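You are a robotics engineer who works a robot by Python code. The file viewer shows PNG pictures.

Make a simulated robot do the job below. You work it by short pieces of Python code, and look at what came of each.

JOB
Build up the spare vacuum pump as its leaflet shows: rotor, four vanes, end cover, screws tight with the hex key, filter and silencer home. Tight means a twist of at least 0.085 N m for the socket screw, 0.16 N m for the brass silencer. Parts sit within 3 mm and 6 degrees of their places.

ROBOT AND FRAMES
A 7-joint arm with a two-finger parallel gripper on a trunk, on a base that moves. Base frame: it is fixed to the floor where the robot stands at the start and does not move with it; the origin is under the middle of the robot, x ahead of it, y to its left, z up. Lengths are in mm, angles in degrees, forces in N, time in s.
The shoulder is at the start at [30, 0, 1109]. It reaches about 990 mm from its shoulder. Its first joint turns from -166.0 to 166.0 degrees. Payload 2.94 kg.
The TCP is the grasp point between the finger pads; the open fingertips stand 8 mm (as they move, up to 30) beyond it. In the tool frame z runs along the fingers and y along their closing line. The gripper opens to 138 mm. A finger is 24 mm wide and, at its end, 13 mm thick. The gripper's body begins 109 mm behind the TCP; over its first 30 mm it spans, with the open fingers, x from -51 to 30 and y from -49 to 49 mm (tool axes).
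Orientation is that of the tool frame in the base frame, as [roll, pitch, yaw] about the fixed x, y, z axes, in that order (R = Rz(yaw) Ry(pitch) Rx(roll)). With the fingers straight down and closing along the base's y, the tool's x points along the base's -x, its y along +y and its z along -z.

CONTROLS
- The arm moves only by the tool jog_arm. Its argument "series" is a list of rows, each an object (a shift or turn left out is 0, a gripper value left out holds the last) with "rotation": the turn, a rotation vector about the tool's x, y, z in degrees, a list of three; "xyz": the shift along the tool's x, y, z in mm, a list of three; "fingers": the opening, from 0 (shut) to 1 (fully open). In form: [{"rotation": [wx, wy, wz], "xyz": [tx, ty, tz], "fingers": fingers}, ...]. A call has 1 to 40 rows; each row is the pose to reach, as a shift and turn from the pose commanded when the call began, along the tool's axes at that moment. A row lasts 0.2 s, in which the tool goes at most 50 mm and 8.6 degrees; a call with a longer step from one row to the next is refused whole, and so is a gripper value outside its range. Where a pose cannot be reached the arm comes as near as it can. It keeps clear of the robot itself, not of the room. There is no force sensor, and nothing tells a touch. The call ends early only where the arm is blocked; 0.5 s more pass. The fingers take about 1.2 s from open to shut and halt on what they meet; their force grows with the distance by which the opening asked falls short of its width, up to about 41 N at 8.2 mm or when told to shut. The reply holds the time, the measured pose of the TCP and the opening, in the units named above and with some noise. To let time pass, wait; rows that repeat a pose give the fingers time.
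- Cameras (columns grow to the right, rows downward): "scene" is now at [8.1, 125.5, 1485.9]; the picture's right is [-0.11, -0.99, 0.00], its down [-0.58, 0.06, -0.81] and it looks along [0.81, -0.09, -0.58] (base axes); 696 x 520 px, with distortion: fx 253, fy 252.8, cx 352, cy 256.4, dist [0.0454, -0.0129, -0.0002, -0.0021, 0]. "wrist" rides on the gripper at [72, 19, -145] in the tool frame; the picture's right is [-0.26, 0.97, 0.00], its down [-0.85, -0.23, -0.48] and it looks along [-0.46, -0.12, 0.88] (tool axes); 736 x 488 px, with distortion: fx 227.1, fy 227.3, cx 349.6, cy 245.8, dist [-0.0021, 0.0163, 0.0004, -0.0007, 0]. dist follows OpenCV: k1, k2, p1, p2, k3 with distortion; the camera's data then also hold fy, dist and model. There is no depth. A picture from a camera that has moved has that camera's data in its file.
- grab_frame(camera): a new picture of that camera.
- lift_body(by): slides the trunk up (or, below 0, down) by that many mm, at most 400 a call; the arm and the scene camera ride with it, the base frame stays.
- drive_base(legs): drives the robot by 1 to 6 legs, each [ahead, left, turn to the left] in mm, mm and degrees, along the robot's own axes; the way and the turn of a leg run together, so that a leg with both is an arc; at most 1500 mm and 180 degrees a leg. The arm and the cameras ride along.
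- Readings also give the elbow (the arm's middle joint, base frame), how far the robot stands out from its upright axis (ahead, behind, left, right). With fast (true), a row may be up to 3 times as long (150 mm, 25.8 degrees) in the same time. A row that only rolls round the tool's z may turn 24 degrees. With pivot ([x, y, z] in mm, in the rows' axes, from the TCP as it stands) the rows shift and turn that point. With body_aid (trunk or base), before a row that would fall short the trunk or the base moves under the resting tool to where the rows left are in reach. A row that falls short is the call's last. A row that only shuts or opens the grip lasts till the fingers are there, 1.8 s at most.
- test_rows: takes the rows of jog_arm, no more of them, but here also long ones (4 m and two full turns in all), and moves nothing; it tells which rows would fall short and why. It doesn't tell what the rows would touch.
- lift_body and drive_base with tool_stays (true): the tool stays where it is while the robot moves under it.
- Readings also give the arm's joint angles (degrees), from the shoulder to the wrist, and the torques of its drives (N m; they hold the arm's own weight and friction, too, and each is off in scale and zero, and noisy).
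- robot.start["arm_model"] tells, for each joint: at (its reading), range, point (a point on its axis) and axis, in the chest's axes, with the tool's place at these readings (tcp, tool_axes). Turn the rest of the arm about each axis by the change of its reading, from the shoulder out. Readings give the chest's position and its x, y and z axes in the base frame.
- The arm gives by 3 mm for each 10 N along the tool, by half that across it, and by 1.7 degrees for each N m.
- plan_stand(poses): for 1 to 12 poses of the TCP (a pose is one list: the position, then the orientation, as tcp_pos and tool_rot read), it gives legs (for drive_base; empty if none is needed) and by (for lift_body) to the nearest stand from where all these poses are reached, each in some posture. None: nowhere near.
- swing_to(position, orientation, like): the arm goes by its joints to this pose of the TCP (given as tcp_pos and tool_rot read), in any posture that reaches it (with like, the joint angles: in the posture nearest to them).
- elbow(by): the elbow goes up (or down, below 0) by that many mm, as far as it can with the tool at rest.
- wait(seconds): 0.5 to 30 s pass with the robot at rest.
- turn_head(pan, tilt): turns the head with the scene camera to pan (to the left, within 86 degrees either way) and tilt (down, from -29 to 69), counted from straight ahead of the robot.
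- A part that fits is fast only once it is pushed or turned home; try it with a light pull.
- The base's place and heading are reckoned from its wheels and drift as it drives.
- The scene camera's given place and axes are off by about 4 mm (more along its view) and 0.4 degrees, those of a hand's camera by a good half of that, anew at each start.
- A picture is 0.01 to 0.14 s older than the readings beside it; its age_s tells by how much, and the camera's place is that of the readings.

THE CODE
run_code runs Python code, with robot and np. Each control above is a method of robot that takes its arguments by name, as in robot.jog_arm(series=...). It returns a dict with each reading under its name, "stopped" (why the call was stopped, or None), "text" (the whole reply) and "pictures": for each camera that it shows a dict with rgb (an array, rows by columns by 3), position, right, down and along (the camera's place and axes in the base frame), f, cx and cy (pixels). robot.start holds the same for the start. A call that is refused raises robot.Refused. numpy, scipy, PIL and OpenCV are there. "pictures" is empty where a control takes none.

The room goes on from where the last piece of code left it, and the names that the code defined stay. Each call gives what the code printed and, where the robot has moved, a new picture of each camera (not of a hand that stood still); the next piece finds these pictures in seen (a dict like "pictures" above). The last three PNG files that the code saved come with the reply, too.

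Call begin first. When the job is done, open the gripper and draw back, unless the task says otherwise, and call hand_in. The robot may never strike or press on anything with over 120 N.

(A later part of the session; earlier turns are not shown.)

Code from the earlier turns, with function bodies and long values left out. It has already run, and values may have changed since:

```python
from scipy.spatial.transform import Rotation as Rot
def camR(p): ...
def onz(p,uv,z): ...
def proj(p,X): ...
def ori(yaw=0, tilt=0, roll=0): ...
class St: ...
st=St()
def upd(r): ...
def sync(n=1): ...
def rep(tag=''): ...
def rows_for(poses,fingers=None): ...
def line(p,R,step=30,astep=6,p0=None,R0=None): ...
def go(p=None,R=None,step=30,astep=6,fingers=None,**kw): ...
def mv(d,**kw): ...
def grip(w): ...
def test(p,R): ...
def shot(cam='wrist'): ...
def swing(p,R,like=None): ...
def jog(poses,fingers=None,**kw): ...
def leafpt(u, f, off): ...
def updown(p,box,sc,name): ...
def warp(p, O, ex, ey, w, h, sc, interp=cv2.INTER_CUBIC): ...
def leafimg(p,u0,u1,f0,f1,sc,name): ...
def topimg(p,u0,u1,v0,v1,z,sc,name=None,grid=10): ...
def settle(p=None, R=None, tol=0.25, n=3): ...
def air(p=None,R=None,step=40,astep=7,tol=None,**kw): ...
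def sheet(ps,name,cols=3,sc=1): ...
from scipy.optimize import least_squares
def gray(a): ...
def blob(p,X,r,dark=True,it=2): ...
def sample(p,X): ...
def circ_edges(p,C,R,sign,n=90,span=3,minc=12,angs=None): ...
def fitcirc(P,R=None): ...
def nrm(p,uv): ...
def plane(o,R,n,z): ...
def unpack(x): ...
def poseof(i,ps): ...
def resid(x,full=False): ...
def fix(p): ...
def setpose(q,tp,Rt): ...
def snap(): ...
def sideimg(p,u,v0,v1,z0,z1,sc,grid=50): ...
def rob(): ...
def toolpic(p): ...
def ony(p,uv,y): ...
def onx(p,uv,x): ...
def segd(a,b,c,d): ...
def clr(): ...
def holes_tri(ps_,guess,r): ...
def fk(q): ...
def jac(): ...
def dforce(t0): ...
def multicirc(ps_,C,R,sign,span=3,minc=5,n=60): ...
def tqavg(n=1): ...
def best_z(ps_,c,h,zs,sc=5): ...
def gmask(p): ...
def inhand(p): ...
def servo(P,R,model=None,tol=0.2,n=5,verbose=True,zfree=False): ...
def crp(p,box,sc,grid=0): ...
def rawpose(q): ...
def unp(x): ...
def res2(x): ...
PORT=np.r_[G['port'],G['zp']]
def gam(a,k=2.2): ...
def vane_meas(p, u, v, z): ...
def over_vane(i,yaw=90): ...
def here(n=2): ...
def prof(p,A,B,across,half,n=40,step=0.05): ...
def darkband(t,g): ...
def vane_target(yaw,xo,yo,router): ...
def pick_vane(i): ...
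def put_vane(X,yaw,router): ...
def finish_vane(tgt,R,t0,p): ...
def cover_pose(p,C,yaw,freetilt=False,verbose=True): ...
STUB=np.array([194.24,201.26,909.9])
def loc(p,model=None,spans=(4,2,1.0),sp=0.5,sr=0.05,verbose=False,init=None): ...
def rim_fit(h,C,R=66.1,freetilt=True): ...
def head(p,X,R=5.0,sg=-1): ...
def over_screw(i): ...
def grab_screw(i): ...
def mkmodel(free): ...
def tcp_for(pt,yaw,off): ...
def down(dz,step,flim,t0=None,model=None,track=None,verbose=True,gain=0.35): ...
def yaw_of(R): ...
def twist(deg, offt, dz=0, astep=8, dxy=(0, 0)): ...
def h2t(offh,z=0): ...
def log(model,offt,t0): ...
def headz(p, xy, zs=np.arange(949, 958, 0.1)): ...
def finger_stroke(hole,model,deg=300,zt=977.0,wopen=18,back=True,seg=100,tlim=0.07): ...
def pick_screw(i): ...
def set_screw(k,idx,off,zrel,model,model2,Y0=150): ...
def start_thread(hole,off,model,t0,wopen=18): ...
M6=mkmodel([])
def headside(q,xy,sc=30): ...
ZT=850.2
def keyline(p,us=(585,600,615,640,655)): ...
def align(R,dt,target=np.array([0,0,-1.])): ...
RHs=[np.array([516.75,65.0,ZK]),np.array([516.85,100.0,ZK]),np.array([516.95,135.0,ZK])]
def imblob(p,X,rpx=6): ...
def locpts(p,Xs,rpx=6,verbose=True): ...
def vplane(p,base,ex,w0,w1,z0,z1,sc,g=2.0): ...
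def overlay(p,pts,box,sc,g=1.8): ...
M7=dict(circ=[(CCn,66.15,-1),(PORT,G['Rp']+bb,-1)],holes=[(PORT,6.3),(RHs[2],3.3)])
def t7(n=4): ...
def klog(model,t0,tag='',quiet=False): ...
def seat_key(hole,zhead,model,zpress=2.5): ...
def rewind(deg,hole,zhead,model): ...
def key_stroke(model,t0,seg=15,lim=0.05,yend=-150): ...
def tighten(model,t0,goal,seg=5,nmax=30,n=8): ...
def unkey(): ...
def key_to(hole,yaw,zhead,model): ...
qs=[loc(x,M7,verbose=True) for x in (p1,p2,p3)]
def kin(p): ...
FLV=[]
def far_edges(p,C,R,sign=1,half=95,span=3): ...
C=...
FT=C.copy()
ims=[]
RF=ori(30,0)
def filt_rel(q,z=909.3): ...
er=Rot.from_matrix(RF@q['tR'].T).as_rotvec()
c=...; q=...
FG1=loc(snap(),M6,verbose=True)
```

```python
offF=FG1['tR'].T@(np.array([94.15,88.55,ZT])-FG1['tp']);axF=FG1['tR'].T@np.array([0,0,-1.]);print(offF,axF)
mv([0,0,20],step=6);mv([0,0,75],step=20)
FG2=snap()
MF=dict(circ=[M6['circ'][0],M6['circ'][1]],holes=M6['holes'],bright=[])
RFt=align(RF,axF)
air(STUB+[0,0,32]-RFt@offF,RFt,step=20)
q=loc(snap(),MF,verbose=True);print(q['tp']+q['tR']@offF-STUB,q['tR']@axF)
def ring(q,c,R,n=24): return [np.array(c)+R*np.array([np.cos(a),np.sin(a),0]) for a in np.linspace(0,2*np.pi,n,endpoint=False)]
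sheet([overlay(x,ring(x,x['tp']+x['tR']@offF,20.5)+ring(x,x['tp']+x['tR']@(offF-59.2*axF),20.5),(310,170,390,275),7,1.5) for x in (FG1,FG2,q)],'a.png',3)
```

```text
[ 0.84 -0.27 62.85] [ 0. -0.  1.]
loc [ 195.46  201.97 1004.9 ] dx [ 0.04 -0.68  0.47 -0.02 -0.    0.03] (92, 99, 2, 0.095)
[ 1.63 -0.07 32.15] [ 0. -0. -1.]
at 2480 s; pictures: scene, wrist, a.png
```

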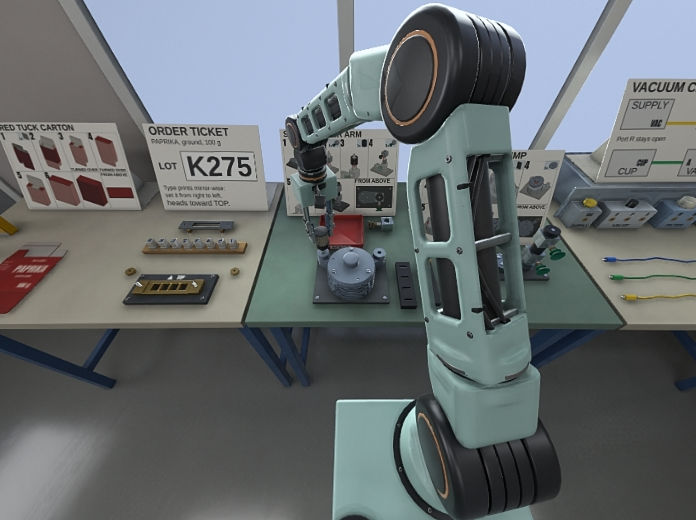

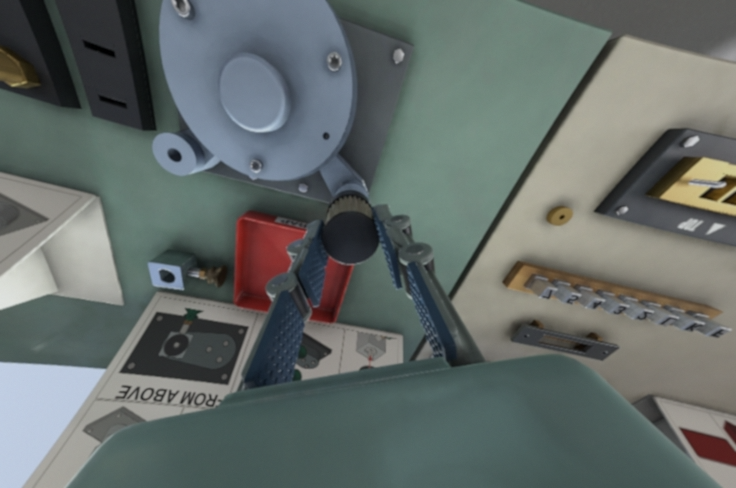

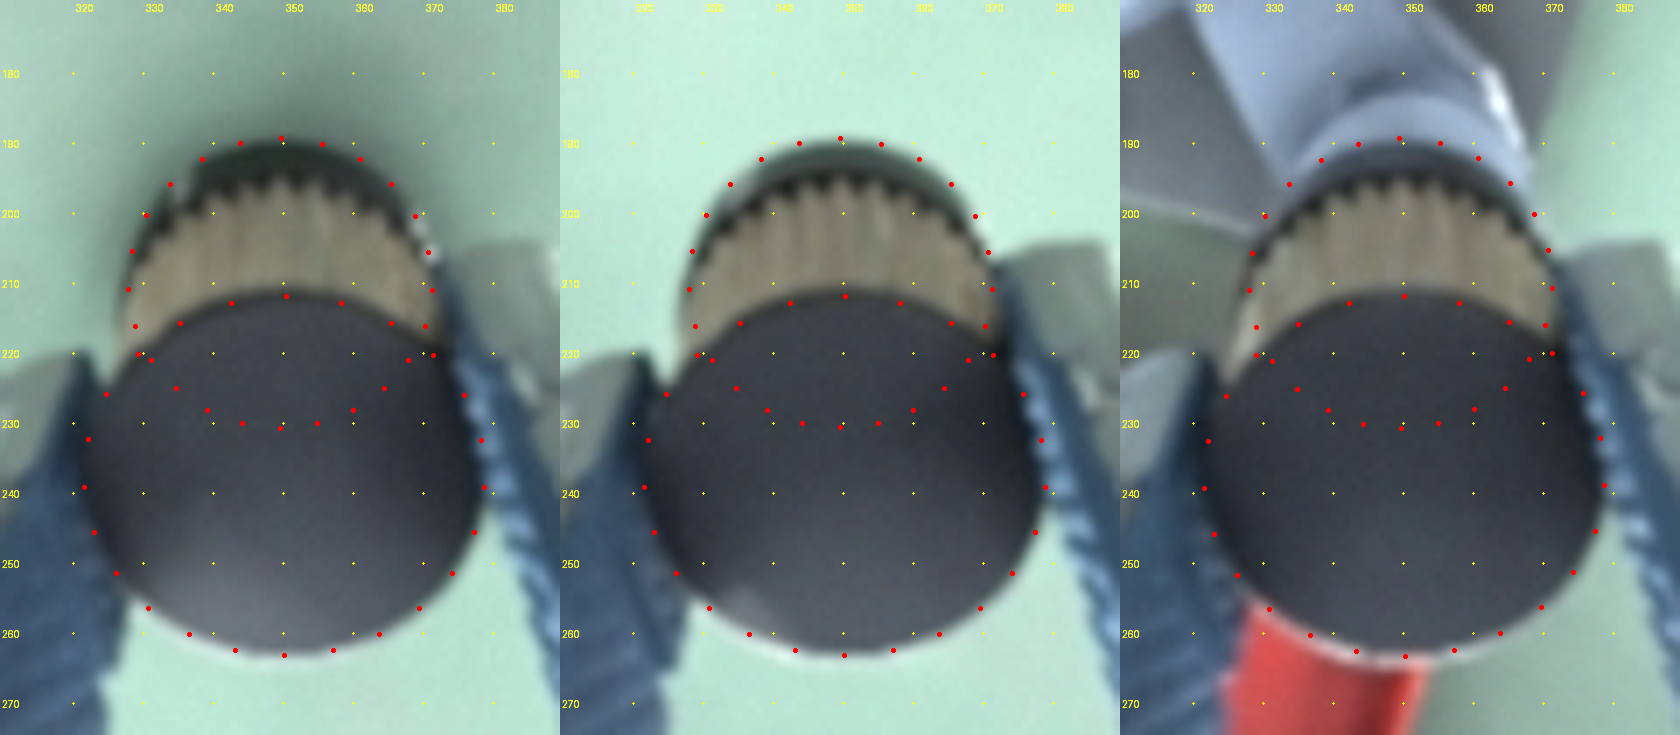

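```python
def flog(t0,tag=''):
    q=loc(snap(),MF,spans=(2,1.2,1));q['tip']=q['tp']+q['tR']@offF-STUB;q['F']=dforce(t0)
    print(tag,'rel',q['tip'],'cmd %.1f'%((st.p+st.R@offF-STUB)[2]),'F',q['F'],'tilt',np.degrees((q['tR']@axF)[:2]),'w',st.w,'t7 %.2f'%st.tq[6]);return q
t0=tqavg(3);q=flog(t0)
for dz_,gn in [(9,0.8),(5,0.6),(2,0.5),(1.5,0.4),(1.5,0.3),(1.5,0.3),(1.5,0.2),(1.5,0.2),(1.5,0.2),(1.5,0),(1.5,0),(1.5,0),(1.5,0),(1.5,0)]:
    e=-q['tip']*(gn if np.linalg.norm(q['F'][:2])<2.5 else 0);mv([e[0],e[1],-dz_],step=3);q=flog(t0)
    if q['F'][2]>8: break
```

```text
rel [ 1.63 -0.04 32.16] cmd 32.0 F [-0.1  -0.03  0.47] tilt [ 0.02 -0.23] w 40.7 t7 0.13
 rel [ 1.98 -0.9  23.04] cmd 23.0 F [-0.25  0.45 -0.01] tilt [ 0.03 -0.19] w 40.7 t7 0.10
 rel [ 0.81  0.32 19.3 ] cmd 18.0 F [ 0.01  0.38 -0.26] tilt [-0.02 -0.18] w 40.7 t7 0.13
 rel [ 0.85  0.32 17.05] cmd 16.0 F [-0.08  0.07 -0.39] tilt [-0.  -0.2] w 40.7 t7 0.07
 rel [-0.17  0.31 14.81] cmd 14.5 F [-0.44  0.36 -0.58] tilt [ 0.03 -0.26] w 40.7 t7 0.11
 rel [ 0.17  0.35 13.28] cmd 13.0 F [-0.17  0.35 -0.25] tilt [ 0.   -0.15] w 40.7 t7 0.11
 rel [ 0.17 -0.65 12.21] cmd 11.5 F [-0.18 -0.15  0.16] tilt [ 0.  -0.2] w 40.7 t7 0.11
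 rel [-0.01 -1.39 10.61] cmd 10.0 F [-0.31 -2.52  0.53] tilt [-0.07 -0.48] w 40.7 t7 0.06
 rel [-0.03 -1.35 10.39] cmd 8.5 F [-0.22 -2.83  1.27] tilt [-0.06 -0.54] w 40.7 t7 0.13
 rel [ 0.04 -1.25  9.59] cmd 7.0 F [-0.09 -2.6   2.03] tilt [-0.04 -0.56] w 40.7 t7 0.13
 rel [ 0.02 -1.28  8.59] cmd 5.5 F [ 0.15 -3.06  3.51] tilt [-0.04 -0.56] w 40.7 t7 0.14
 rel [ 0.06 -1.25  6.66] cmd 4.0 F [-0.21 -3.19  3.18] tilt [-0.02 -0.55] w 40.7 t7 0.10
 rel [ 0.04 -1.21  6.35] cmd 2.5 F [ 0.46 -2.47  4.98] tilt [-0.06 -0.26] w 40.7 t7 0.10
 rel [ 0.01 -1.22  5.83] cmd 1.0 F [ 0.66 -2.35  6.51] tilt [-0.1  -0.22] w 40.7 t7 0.10
 rel [ 0.02 -1.21  5.26] cmd -0.5 F [ 0.08 -3.27  7.18] tilt [-0.05 -0.43] w 40.7 t7 0.11
at 2496 s; pictures: scene, wrist
```

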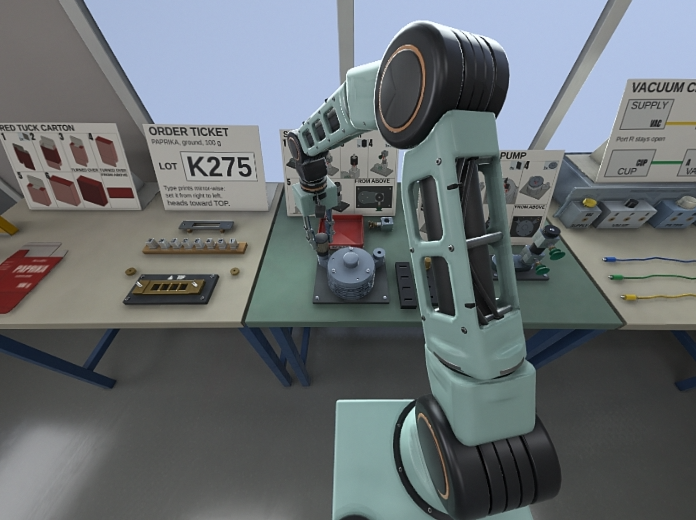

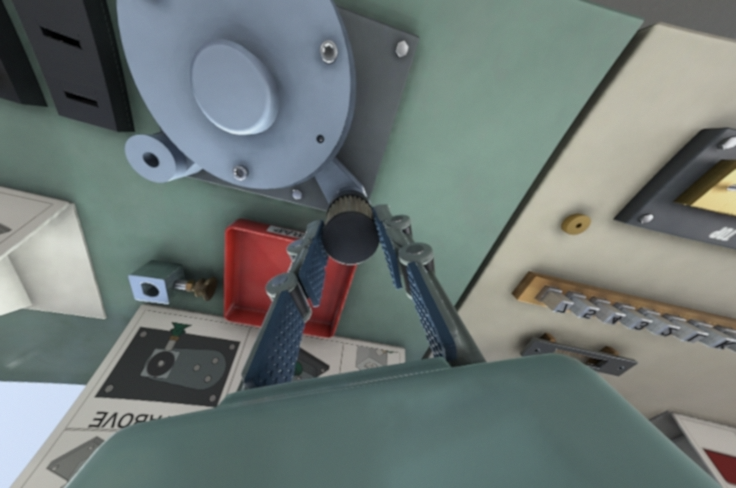

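```python
mv([0,-1.3,-1]);q=flog(t0)
for i in range(12):
    mv([0,0,-1.5],step=3);q=flog(t0)
    if q['F'][2]>30: break
```

```text
rel [-0.05 -1.36  5.09] cmd -1.5 F [ 1.98 -3.24  8.43] tilt [ 0.08 -0.31] w 40.7 t7 0.08
 rel [-0.07 -1.33  4.53] cmd -3.0 F [ 0.9  -2.7   9.74] tilt [-0.04 -0.26] w 40.7 t7 0.13
 rel [-0.02 -1.26  1.98] cmd -4.5 F [ 2.19 -2.02  8.23] tilt [ 0.12 -0.15] w 40.7 t7 0.15
 rel [-0.04 -1.28  0.63] cmd -6.0 F [ 2.77 -3.52  9.16] tilt [ 0.16 -0.24] w 40.7 t7 0.11
 rel [-0.04 -1.3   0.5 ] cmd -7.5 F [ 4.63 -2.84 11.81] tilt [ 0.26 -0.07] w 40.7 t7 0.09
 rel [-0.07 -1.26  0.68] cmd -9.0 F [ 3.43 -2.96 15.39] tilt [0.06 0.1 ] w 40.7 t7 0.12
 rel [-0.1  -1.26  0.77] cmd -10.5 F [ 2.2  -5.02 17.28] tilt [-0.07  0.09] w 40.7 t7 0.12
 rel [-0.07 -1.26  0.68] cmd -12.0 F [ 3.93 -5.27 18.99] tilt [-0.02  0.07] w 40.7 t7 0.14
 rel [-0.04 -1.16  0.56] cmd -13.5 F [ 4.32 -4.21 22.62] tilt [-0.01  0.23] w 40.7 t7 0.13
 rel [-0.04 -1.13  0.5 ] cmd -15.0 F [ 4.44 -4.63 24.32] tilt [-0.02  0.24] w 40.7 t7 0.10
 rel [-0.04 -1.11  0.56] cmd -16.5 F [ 4.58 -4.79 27.08] tilt [-0.05  0.3 ] w 40.7 t7 0.12
 rel [-0.05 -1.11  0.51] cmd -18.0 F [ 5.41 -7.49 31.08] tilt [-0.03  0.24] w 40.7 t7 0.12
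at 2506 s; pictures: scene, wrist
```

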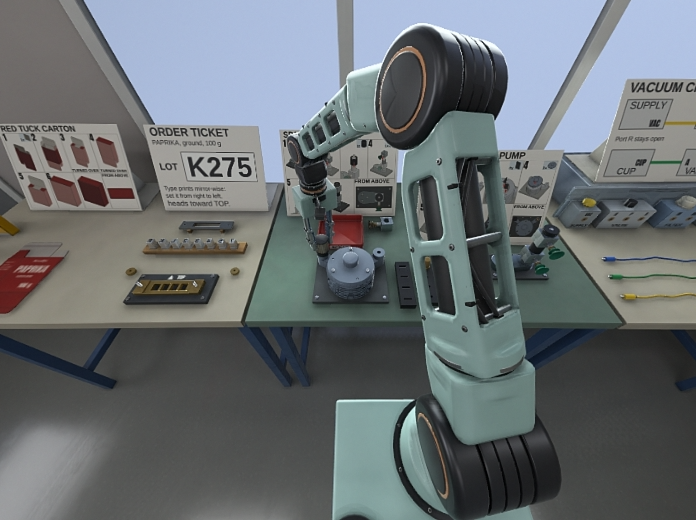

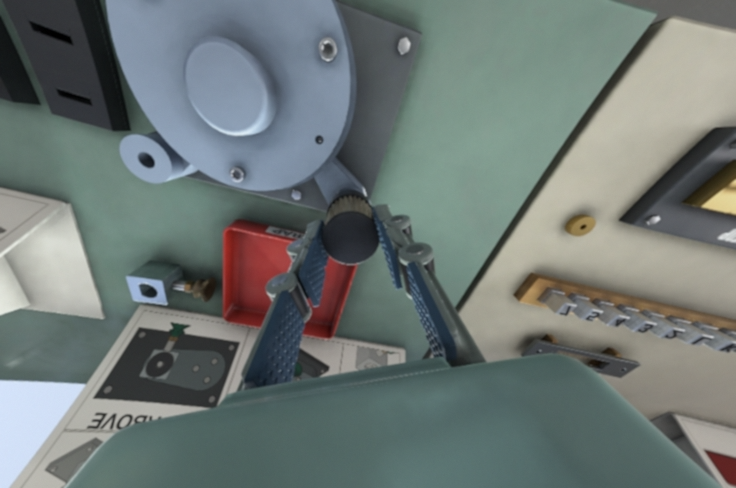

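```python
mv([0,0,9],step=3);q=flog(t0)
mv([0,0,7],step=3);q=flog(t0)
for i in range(5):
    mv([0,0,1.2],step=3);q=flog(t0,'pull')
    if q['F'][2]<-3.0 or q['tip'][2]>1.3: break
```

```text
rel [-0.04 -1.1   0.52] cmd -9.0 F [ 3.24 -3.57 13.88] tilt [-0.02  0.23] w 40.7 t7 0.14
 rel [-0.01 -1.1   0.57] cmd -2.0 F [-0.02 -0.45  3.23] tilt [-0.08  0.06] w 40.7 t7 0.14
pull rel [-0.   -1.09  0.62] cmd -0.8 F [ 0.08 -0.3   2.08] tilt [-0.08  0.04] w 40.7 t7 0.17
pull rel [-0.   -1.16  0.72] cmd 0.4 F [-0.09  0.25 -1.36] tilt [-0.08 -0.1 ] w 40.7 t7 0.11
pull rel [-0.03 -1.26  0.52] cmd 1.6 F [ 0.1  -0.07 -4.24] tilt [ 0.05 -0.18] w 40.7 t7 0.12
at 2512 s; pictures: scene, wrist
```

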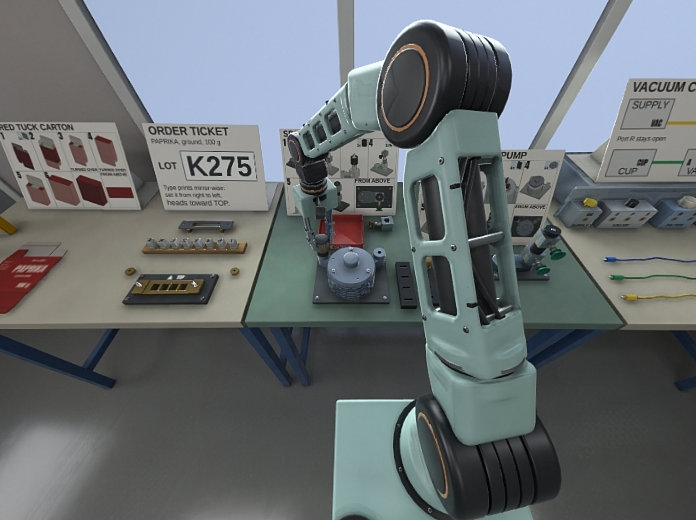

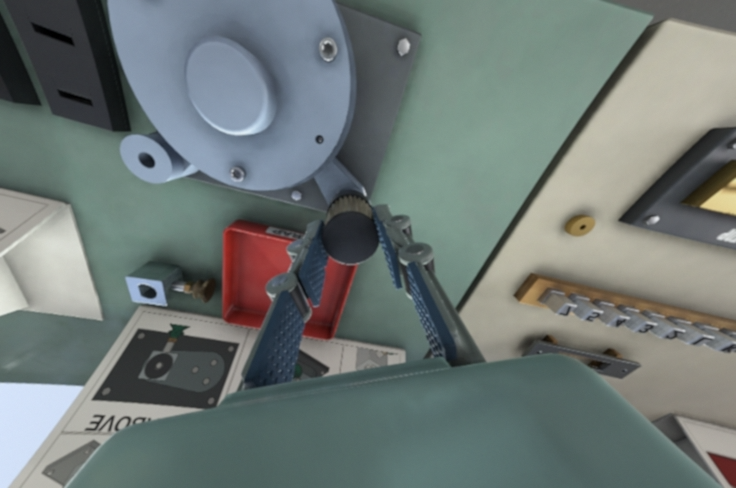

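```python
mv([0,0,-9],step=3);q=flog(t0)
mv([0,0,7],step=3);q=flog(t0)
grip(48);grip(62)
mv([0,0,70],step=15)
MS=dict(circ=[M6['circ'][0],M6['circ'][1]],holes=M6['holes'],bright=[])
q=loc(snap(),MS,verbose=True)
FH=np.array([194.2,200.05,969.7])
print(fitcirc(far_edges(q,FH,20.6,half=110),None))
topimg(q,150,240,160,245,969.7,8,'a.png')
air([350,150,1080],ori(30,0),step=30)
grip(44)
SLV=[]
for P_,R_ in [([517,180,1000],ori(60,0)),([517,175,990],ori(0,0)),([505,180,990],ori(-70,0))]:
    air(P_,R_,step=30);SLV.append(loc(snap(),M7,verbose=True))
sheet([topimg(x,490,545,145,200,908.2,10) for x in SLV]+[topimg(x,490,545,145,200,878.2,10) for x in SLV],'b.png',3)
```

```text
rel [-0.03 -1.26  0.47] cmd -7.4 F [ 1.63 -2.55 11.19] tilt [ 0.06 -0.05] w 40.7 t7 0.13
 rel [-0.01 -1.26  0.4 ] cmd -0.4 F [ 0.33  2.95 -1.73] tilt [ 0.05 -0.01] w 40.7 t7 0.11
loc [ 192.4   202.   1044.99] dx [ 1.04 -0.63 -0.1  -0.03  0.    0.06] (99, 107, 2, 0.104)
(array([193.72, 199.76,  20.05]), np.float64(0.11650812530272603))
loc [517.4  180.49 998.96] dx [ 0.43 -0.22 -0.34 -0.01 -0.05  0.05] (48, 64, 1, 0.122)
loc [517.86 174.26 991.15] dx [-0.49 -0.1  -0.25 -0.   -0.01  0.03] (63, 70, 2, 0.092)
loc [505.27 180.71 990.68] dx [-0.05  0.18 -0.4   0.01 -0.    0.01] (25, 27, 2, 0.057)
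at 2531 s; pictures: scene, wrist, a.png, b.png
```

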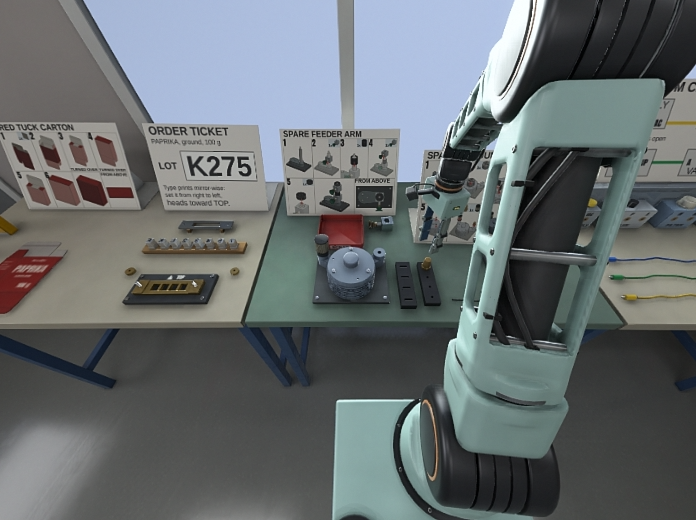

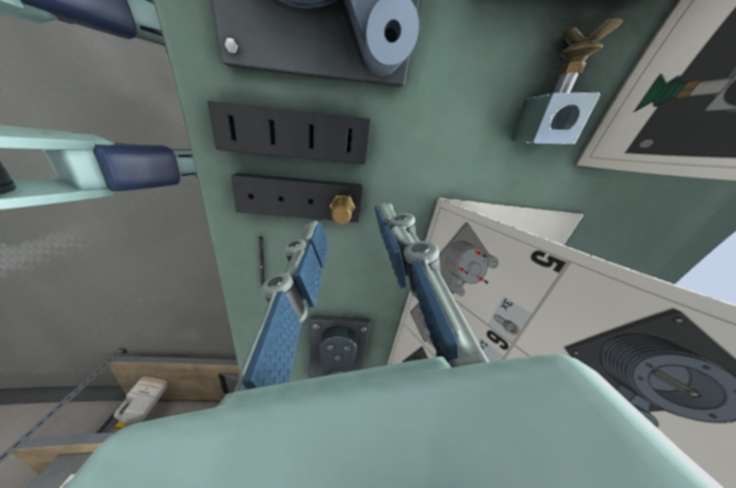

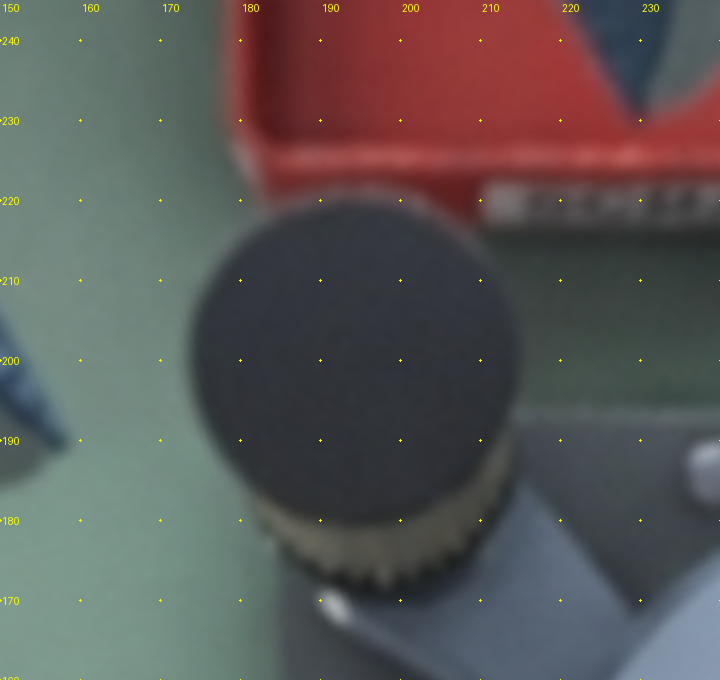

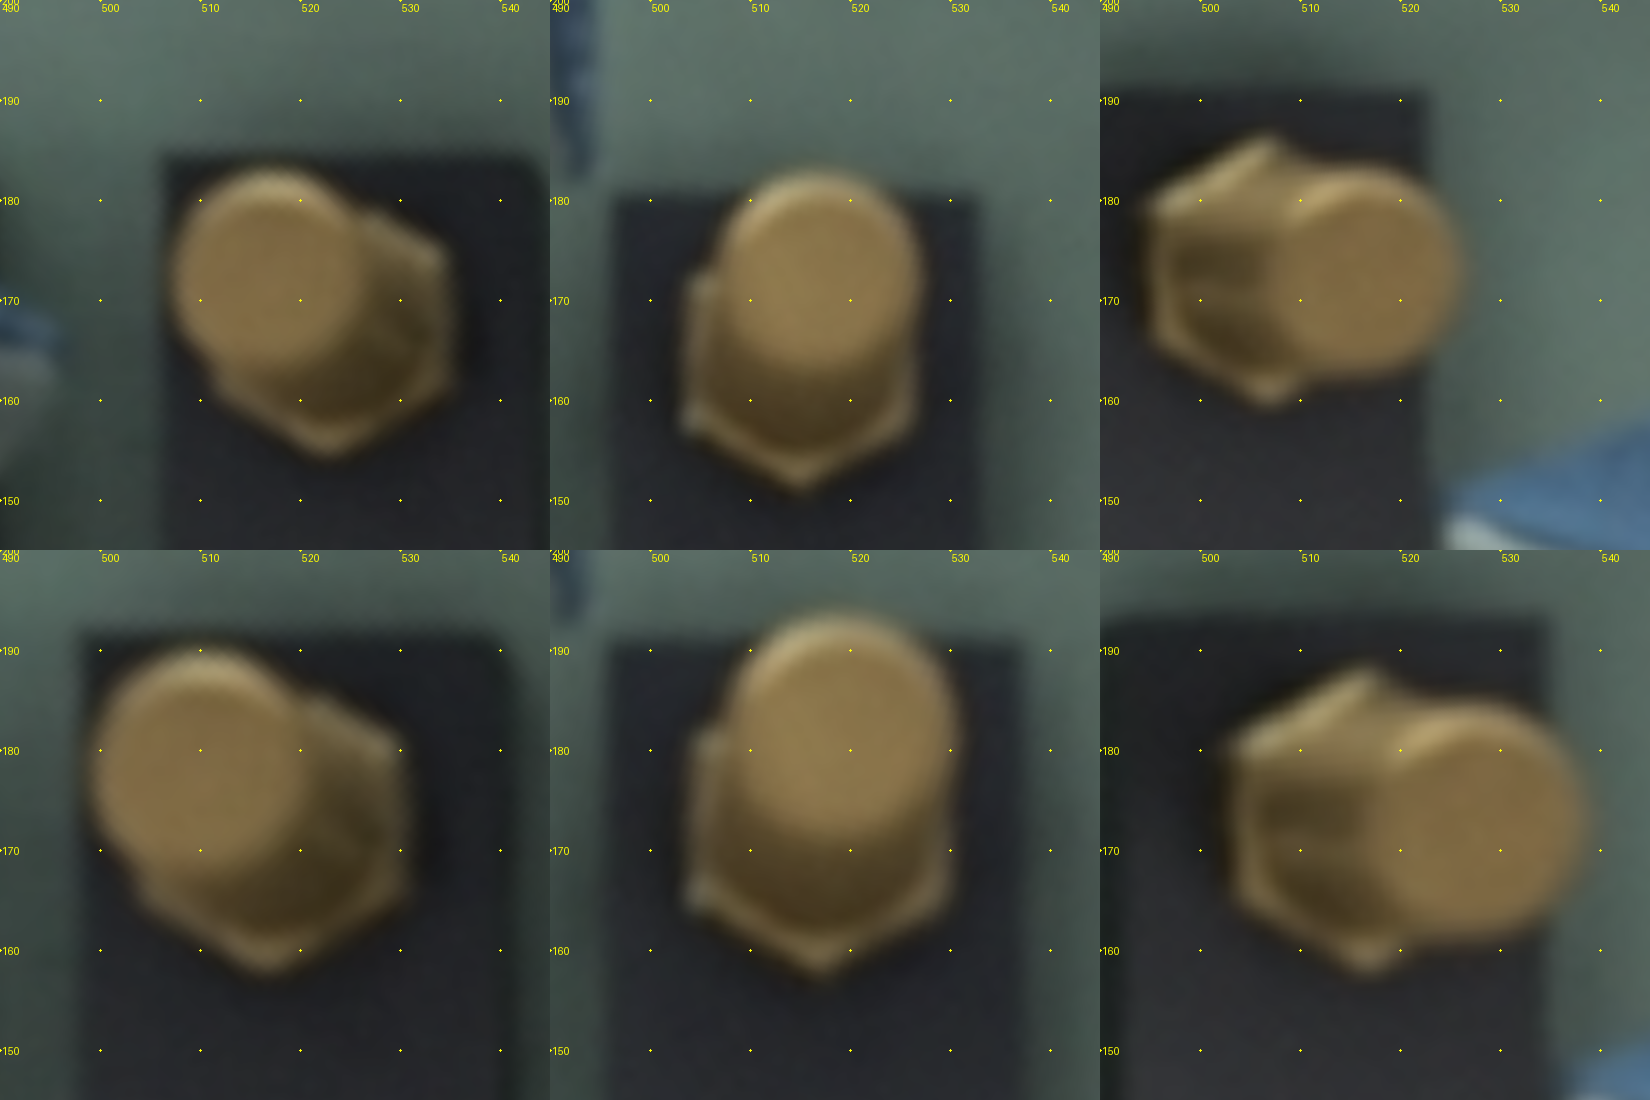

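```python
p=SLV[2]
def on_toolx(p,uv,x):
    o=p['position'];d=onz(p,uv,800)-o
    ot=p['tR'].T@(o-p['tp']);dt=p['tR'].T@d
    return ot+dt*(x-ot[0])/dt[0]
for x in (13,16,19):
    print(x,[on_toolx(p,uv,x) for uv in [(287,249),(308,243),(391,224),(416,220),(263,290),(294,282),(405,254),(439,250)]])
sheet([crp(p,(230,190,480,400),5,10)],'a.png',1)
```

```text
13 [array([ 13.  , -39.08, -13.95]), array([ 13.  , -24.95, -12.71]), array([ 13.  ,  28.68, -14.82]), array([ 13.  ,  43.06, -17.75]), array([ 13.  , -41.4 , -54.09]), array([ 13.  , -25.38, -53.27]), array([ 13.  ,  29.26, -50.96]), array([ 13.  ,  43.84, -53.97])]
16 [array([ 16.  , -36.16, -20.53]), array([ 16.  , -22.75, -19.35]), array([ 16.  ,  28.13, -21.36]), array([ 16.  ,  41.77, -24.13]), array([ 16.  , -38.35, -58.61]), array([ 16.  , -23.15, -57.83]), array([ 16.  ,  28.68, -55.64]), array([ 16.  ,  42.51, -58.5 ])]
19 [array([ 19.  , -33.23, -27.11]), array([ 19.  , -20.54, -26.  ]), array([ 19.  ,  27.58, -27.89]), array([ 19.  ,  40.48, -30.52]), array([ 19.  , -35.3 , -63.13]), array([ 19.  , -20.93, -62.39]), array([ 19.  ,  28.1 , -60.32]), array([ 19.  ,  41.18, -63.02])]
at 2531 s; pictures: a.png
```

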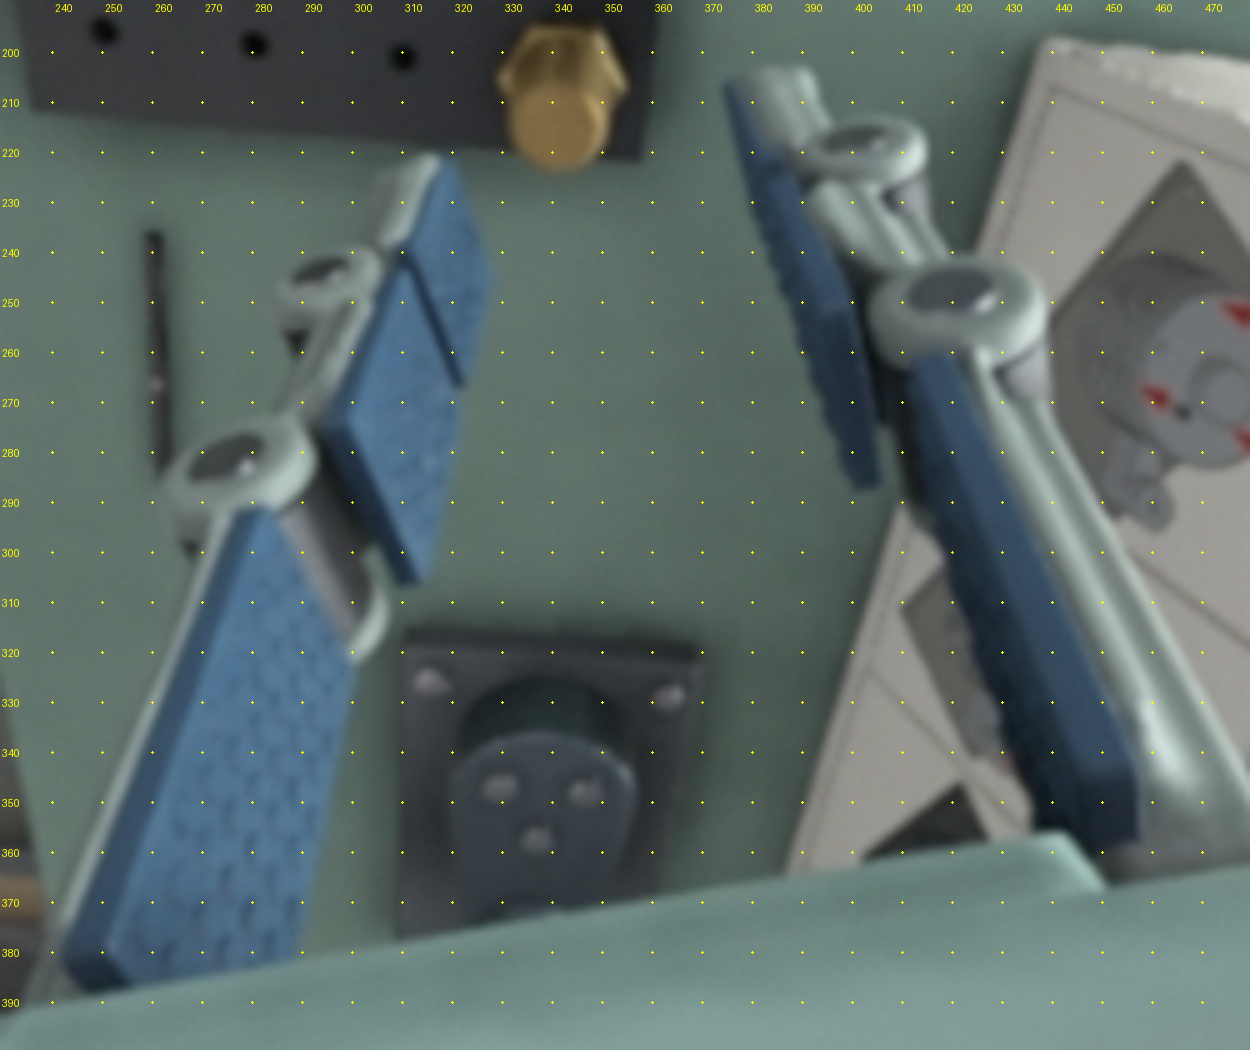

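```python
SC=np.array([516.6,172.8,908.2]);RS0=ori(0,0)
air([SC[0],SC[1],985],RS0,step=25);grip(38)
air([SC[0],SC[1],940],RS0,step=15)
def sil_rel(q,C=None,R=10.0,half=100):
    C=SC if C is None else C
    e=far_edges(q,C,R,sign=-1,half=half,span=2.5);c,r=fitcirc(e,R);return c[:2],round(r,3),len(e)
MB=dict(circ=M7['circ'],holes=[(PORT,6.3)]+[(h_,3.3) for h_ in RHs])
q=loc(snap(),MB,verbose=True);print(sil_rel(q),[sil_rel(x) for x in SLV])
er=Rot.from_matrix(RS0@q['tR'].T).as_rotvec();print(np.degrees(er))
go(st.p+np.r_[(SC-q['tp'])[:2]*0.8,912-q['tp'][2]],Rot.from_rotvec(er*0.8).as_matrix()@st.R,step=8)
q=loc(snap(),MB,verbose=True);print(sil_rel(q),Rot.from_matrix(RS0@q['tR'].T).as_rotvec(degrees=True))
sheet([topimg(q,490,545,145,200,908.2,10),topimg(q,490,545,145,200,878.2,10)],'a.png',2)
```

```text
loc [515.68 174.7  939.83] dx [-0.11  0.15 -0.44  0.02 -0.02  0.05] (52, 54, 4, 0.091)
(array([516.73, 172.18]), np.float64(0.06), 50) [(array([517.24, 172.63]), np.float64(0.108), 50), (array([516.89, 172.58]), np.float64(0.121), 50), (array([516.01, 173.13]), np.float64(0.129), 39)]
[ 0.01 -0.06 -0.06]
loc [517.12 171.01 912.4 ] dx [-0.4   0.16 -0.3  -0.   -0.02  0.04] (35, 37, 4, 0.103)
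(array([516.86, 171.91]), np.float64(0.082), 49) [-0.01 -0.07 -0.06]
at 2538 s; pictures: scene, wrist, a.png
```

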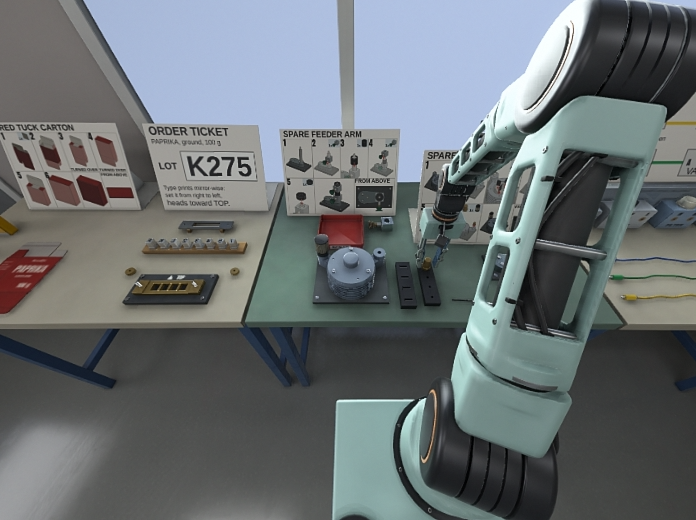

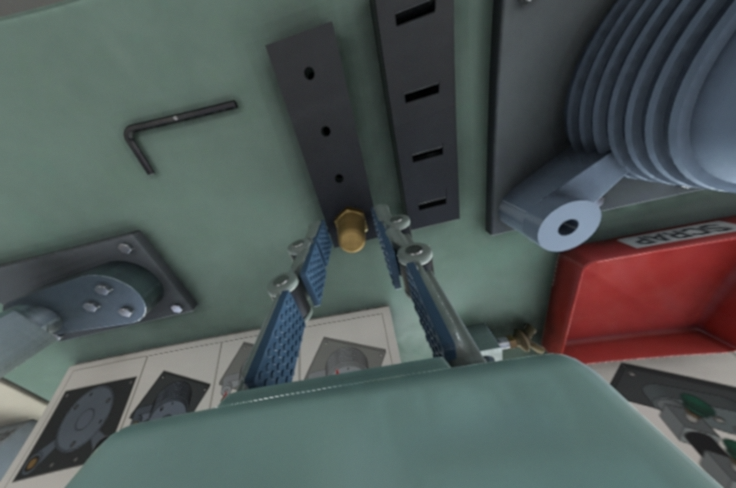

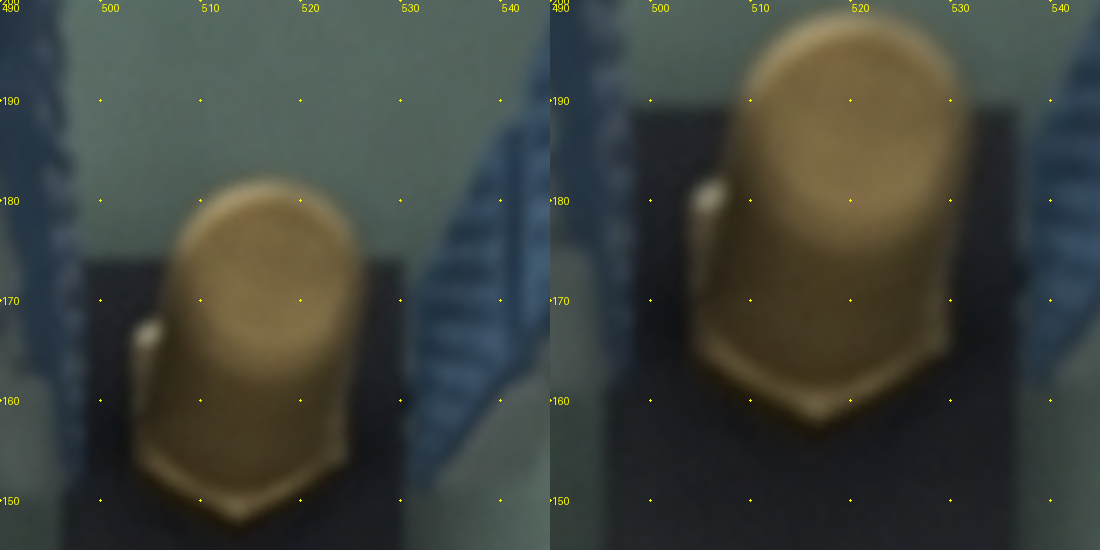

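```python
SC=np.array([517.0,172.9,908.2])
t0=tqavg(2)
mv(np.r_[(SC-q['tp'])[:2]*0.7,900.3-q['tp'][2]],step=4)
for i in range(4):
    q=loc(snap(),MB,spans=(2,1.2,1));e=np.r_[SC[:2],900.0]-q['tp'];print(e,dforce(t0))
    if np.linalg.norm(e[:2])<0.5 and abs(e[2])<0.7: break
    mv(e*0.55,step=3)
SG0=q
grip(29);grip(0);print('w',st.w,dforce(t0))
SG1=loc(snap(),MB,spans=(2,1.2,1),verbose=True)
sheet([topimg(x,495,540,150,195,878.2,12) for x in (SG0,SG1)],'a.png',2)
```

```text
[ 0.48 -0.62  0.79] [ 0.04  0.5  -0.44]
[ 0.49  0.25 -0.3 ] [ 0.18 -0.12  0.45]
[-0.54  0.34  0.65] [ 0.13 -0.01  0.07]
[-0.51  0.33  0.6 ] [-0.09 -0.19  0.59]
w 28.7 [-0.25 -0.15 -0.4 ]
loc [516.35 172.64 900.53] dx [-0.24 -0.35 -0.99 -0.   -0.04  0.06] (36, 37, 4, 0.068)
at 2545 s; pictures: scene, wrist, a.png
```

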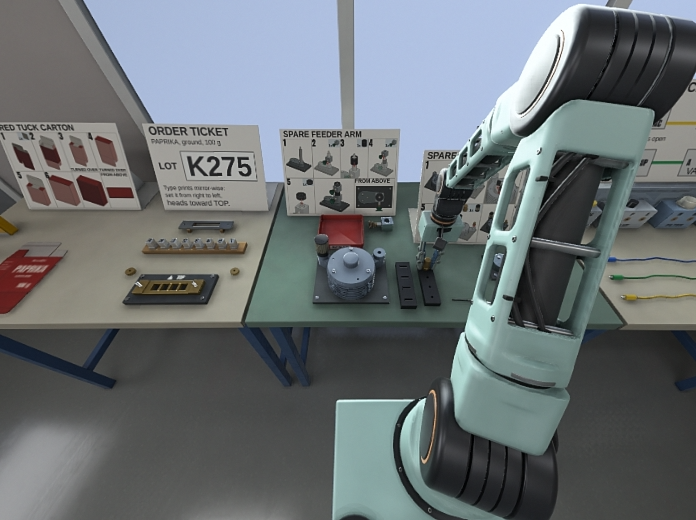

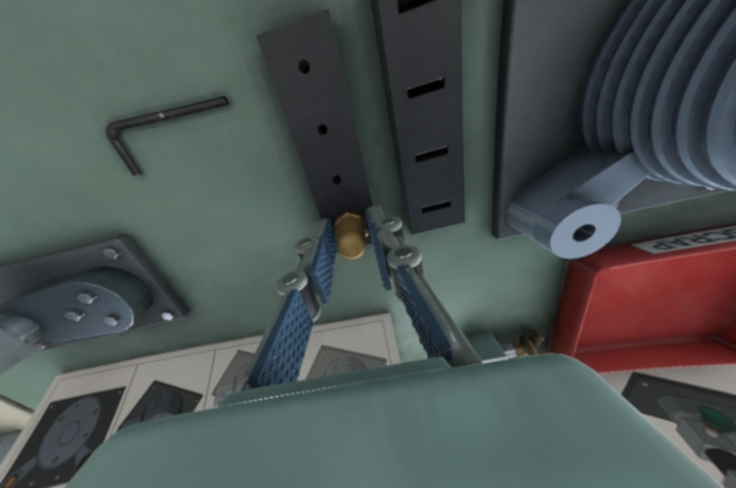

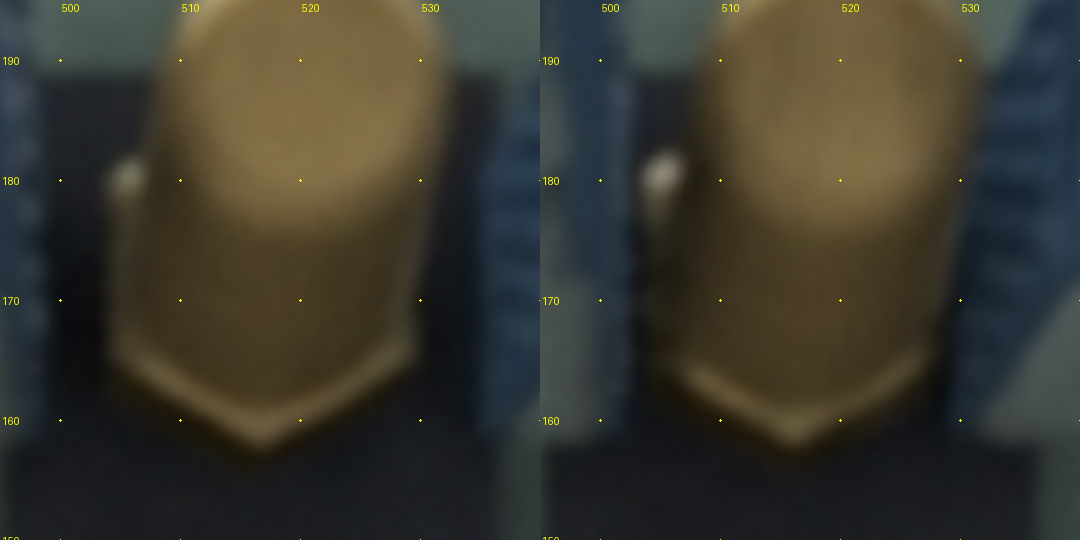

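```python
r=robot.wait(seconds=1);upd(r);print(st.w)
r=robot.jog_arm(series=[{'fingers':0.0}]);upd(r);print(r['text'])
p=snap()
sheet([gam(crp(p,(310,195,390,270),12,10),1.8)],'a.png',1)
```

```text
28.7
time_s: 2546.1
tcp_pos: [847.2, -213.5, 901.3]
tool_rot: [179.9, 0.0, -135.3]
grip_width: 28.7
joint angles: [17.6, 35.5, 7.5, 107.5, -7.0, 37.4, -5.5]
joint torques: [0.03, -15.07, 0.3, -3.93, -0.01, 0.08, 0.12]
elbow: [659.0, -364.6, 1429.3]
joints allow a turn about the tool's z of: [230.0, -210.0]
trunk travel left (down, up): [-377.0, 77.0]
robot x, y, heading: [428.4, -496.8, 45.3]
stands out: [546.0, 283.0, 283.0, 283.0]
chest position: [430.9, -497.7, 1157.2]
chest axes: [[0.7039, 0.7103, 0.0], [-0.7103, 0.7039, 0.0], [0.0, 0.0, 1.0]]
head pan, tilt: [0.1, 50.1]
at 2547 s; pictures: scene, wrist, a.png
```

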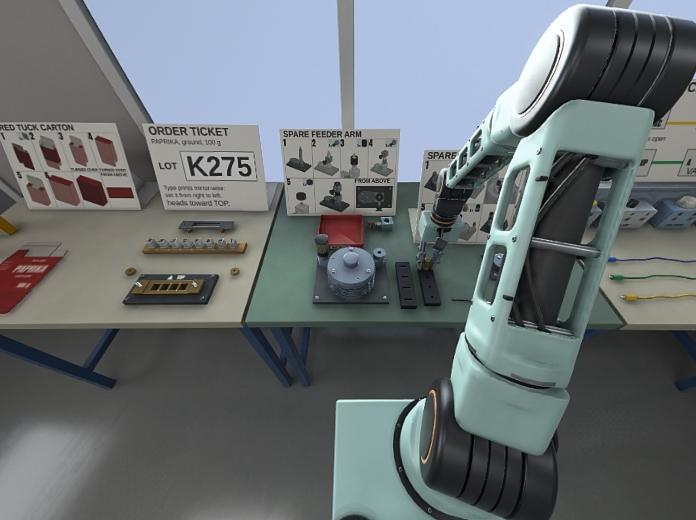

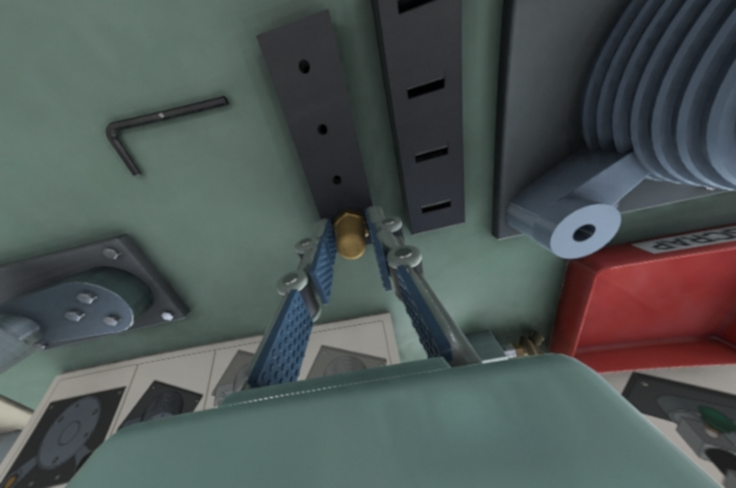

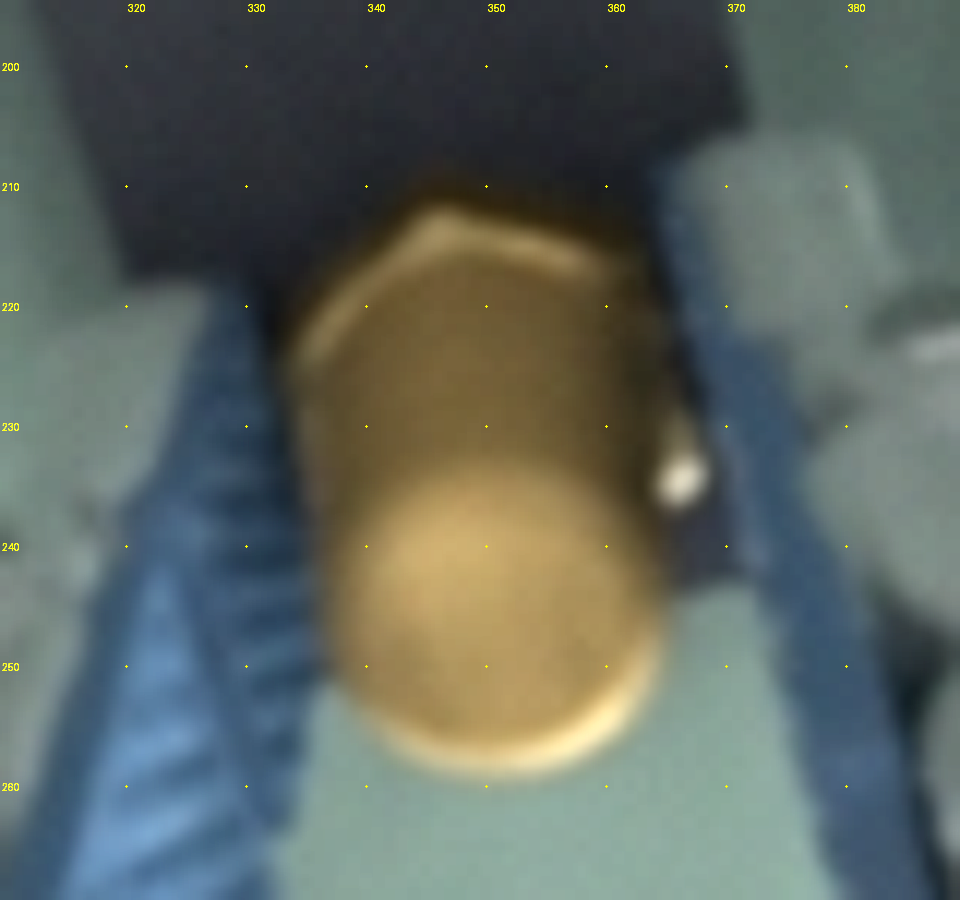

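```python
t0=tqavg(2)
ims=[gam(crp(p,(310,195,390,270),6,10),1.8)]
for d in (4,8,14):
    mv([0,0,d],step=3);x=loc(snap(),MB,spans=(2,1.2,1));print(x['tp'],dforce(t0),st.w);ims.append(gam(crp(x,(310,195,390,270),6,10),1.8))
SG2=x
sheet(ims,'a.png',4)
```

```text
[516.53 173.14 904.42] [ 0.26  0.02 -0.43] 28.7
[515.56 172.98 912.68] [-0.09 -0.28 -0.41] 28.7
[515.44 174.23 927.3 ] [ 0.06 -0.49  0.2 ] 28.7
at 2552 s; pictures: scene, wrist, a.png
```

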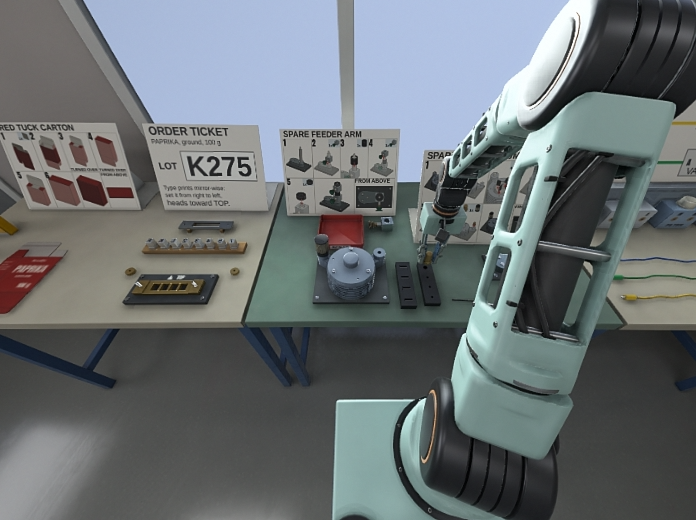

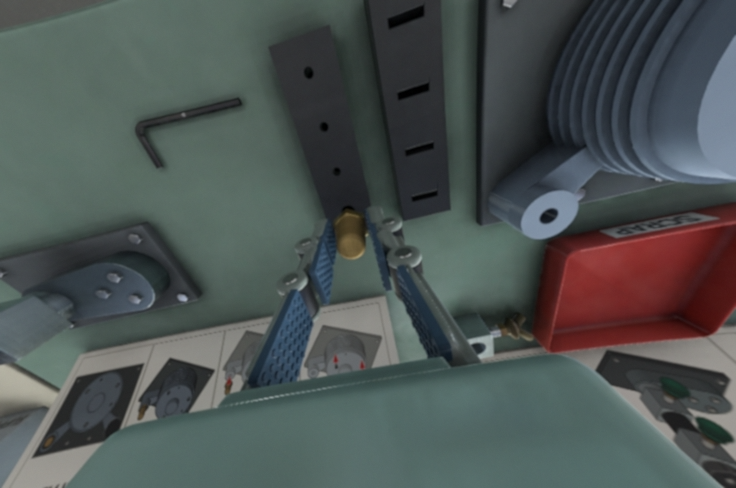

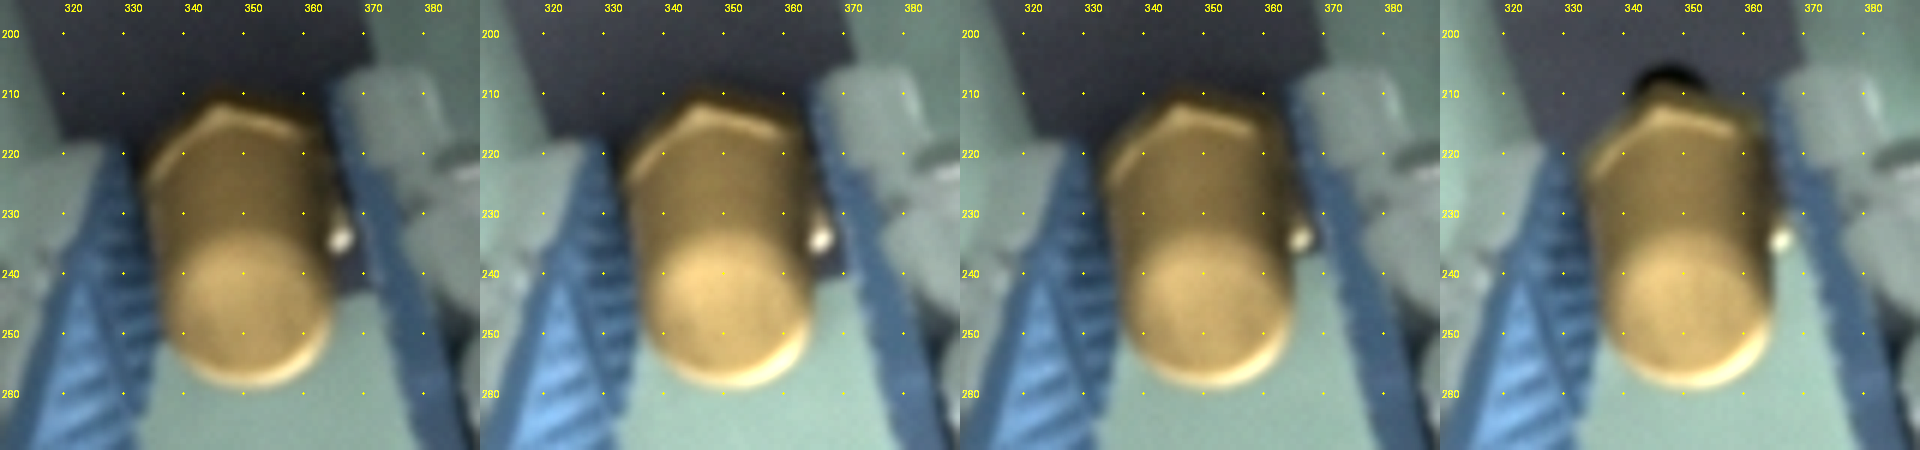

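```python
offS=SG1['tR'].T@(np.array([516.3,172.9,868.2])-SG1['tp']);print(offS)
mv([0,0,90],step=25)
air([440,190,1020],ori(75,0),step=25)
R=ori(150,0)
air(PORT+[0,0,70]-R@offS,R,step=20)
MP=dict(circ=[M6['circ'][0]],holes=[h_ for h_ in M6['holes'] if np.linalg.norm(h_[0]-PORT)>1]+[(h_,3.3) for h_ in RHs]+[(np.array([517.05,172.9,868.2]),6.6)],bright=[])
q=loc(snap(),MP,verbose=True)
print(q['tp']+q['tR']@offS-PORT)
sheet([topimg(q,PORT[0]-30,PORT[0]+30,PORT[1]-30,PORT[1]+30,PORT[2],10)],'a.png',1)
print(blob(q,PORT,6.3))
```

```text
[-0.26  0.03 32.33]
loc [ 370.93  199.35 1012.  ] dx [ 0.14 -0.24  0.09  0.01  0.03  0.04] (34, 53, 5, 0.214)
[ 0.58 -0.92 69.52]
(array([370.15, 199.96, 910.15]), {'con': np.float32(111.0), 'ring': np.float32(3.515401), 'r': np.float32(5.958275)})
at 2560 s; pictures: scene, wrist, a.png
```

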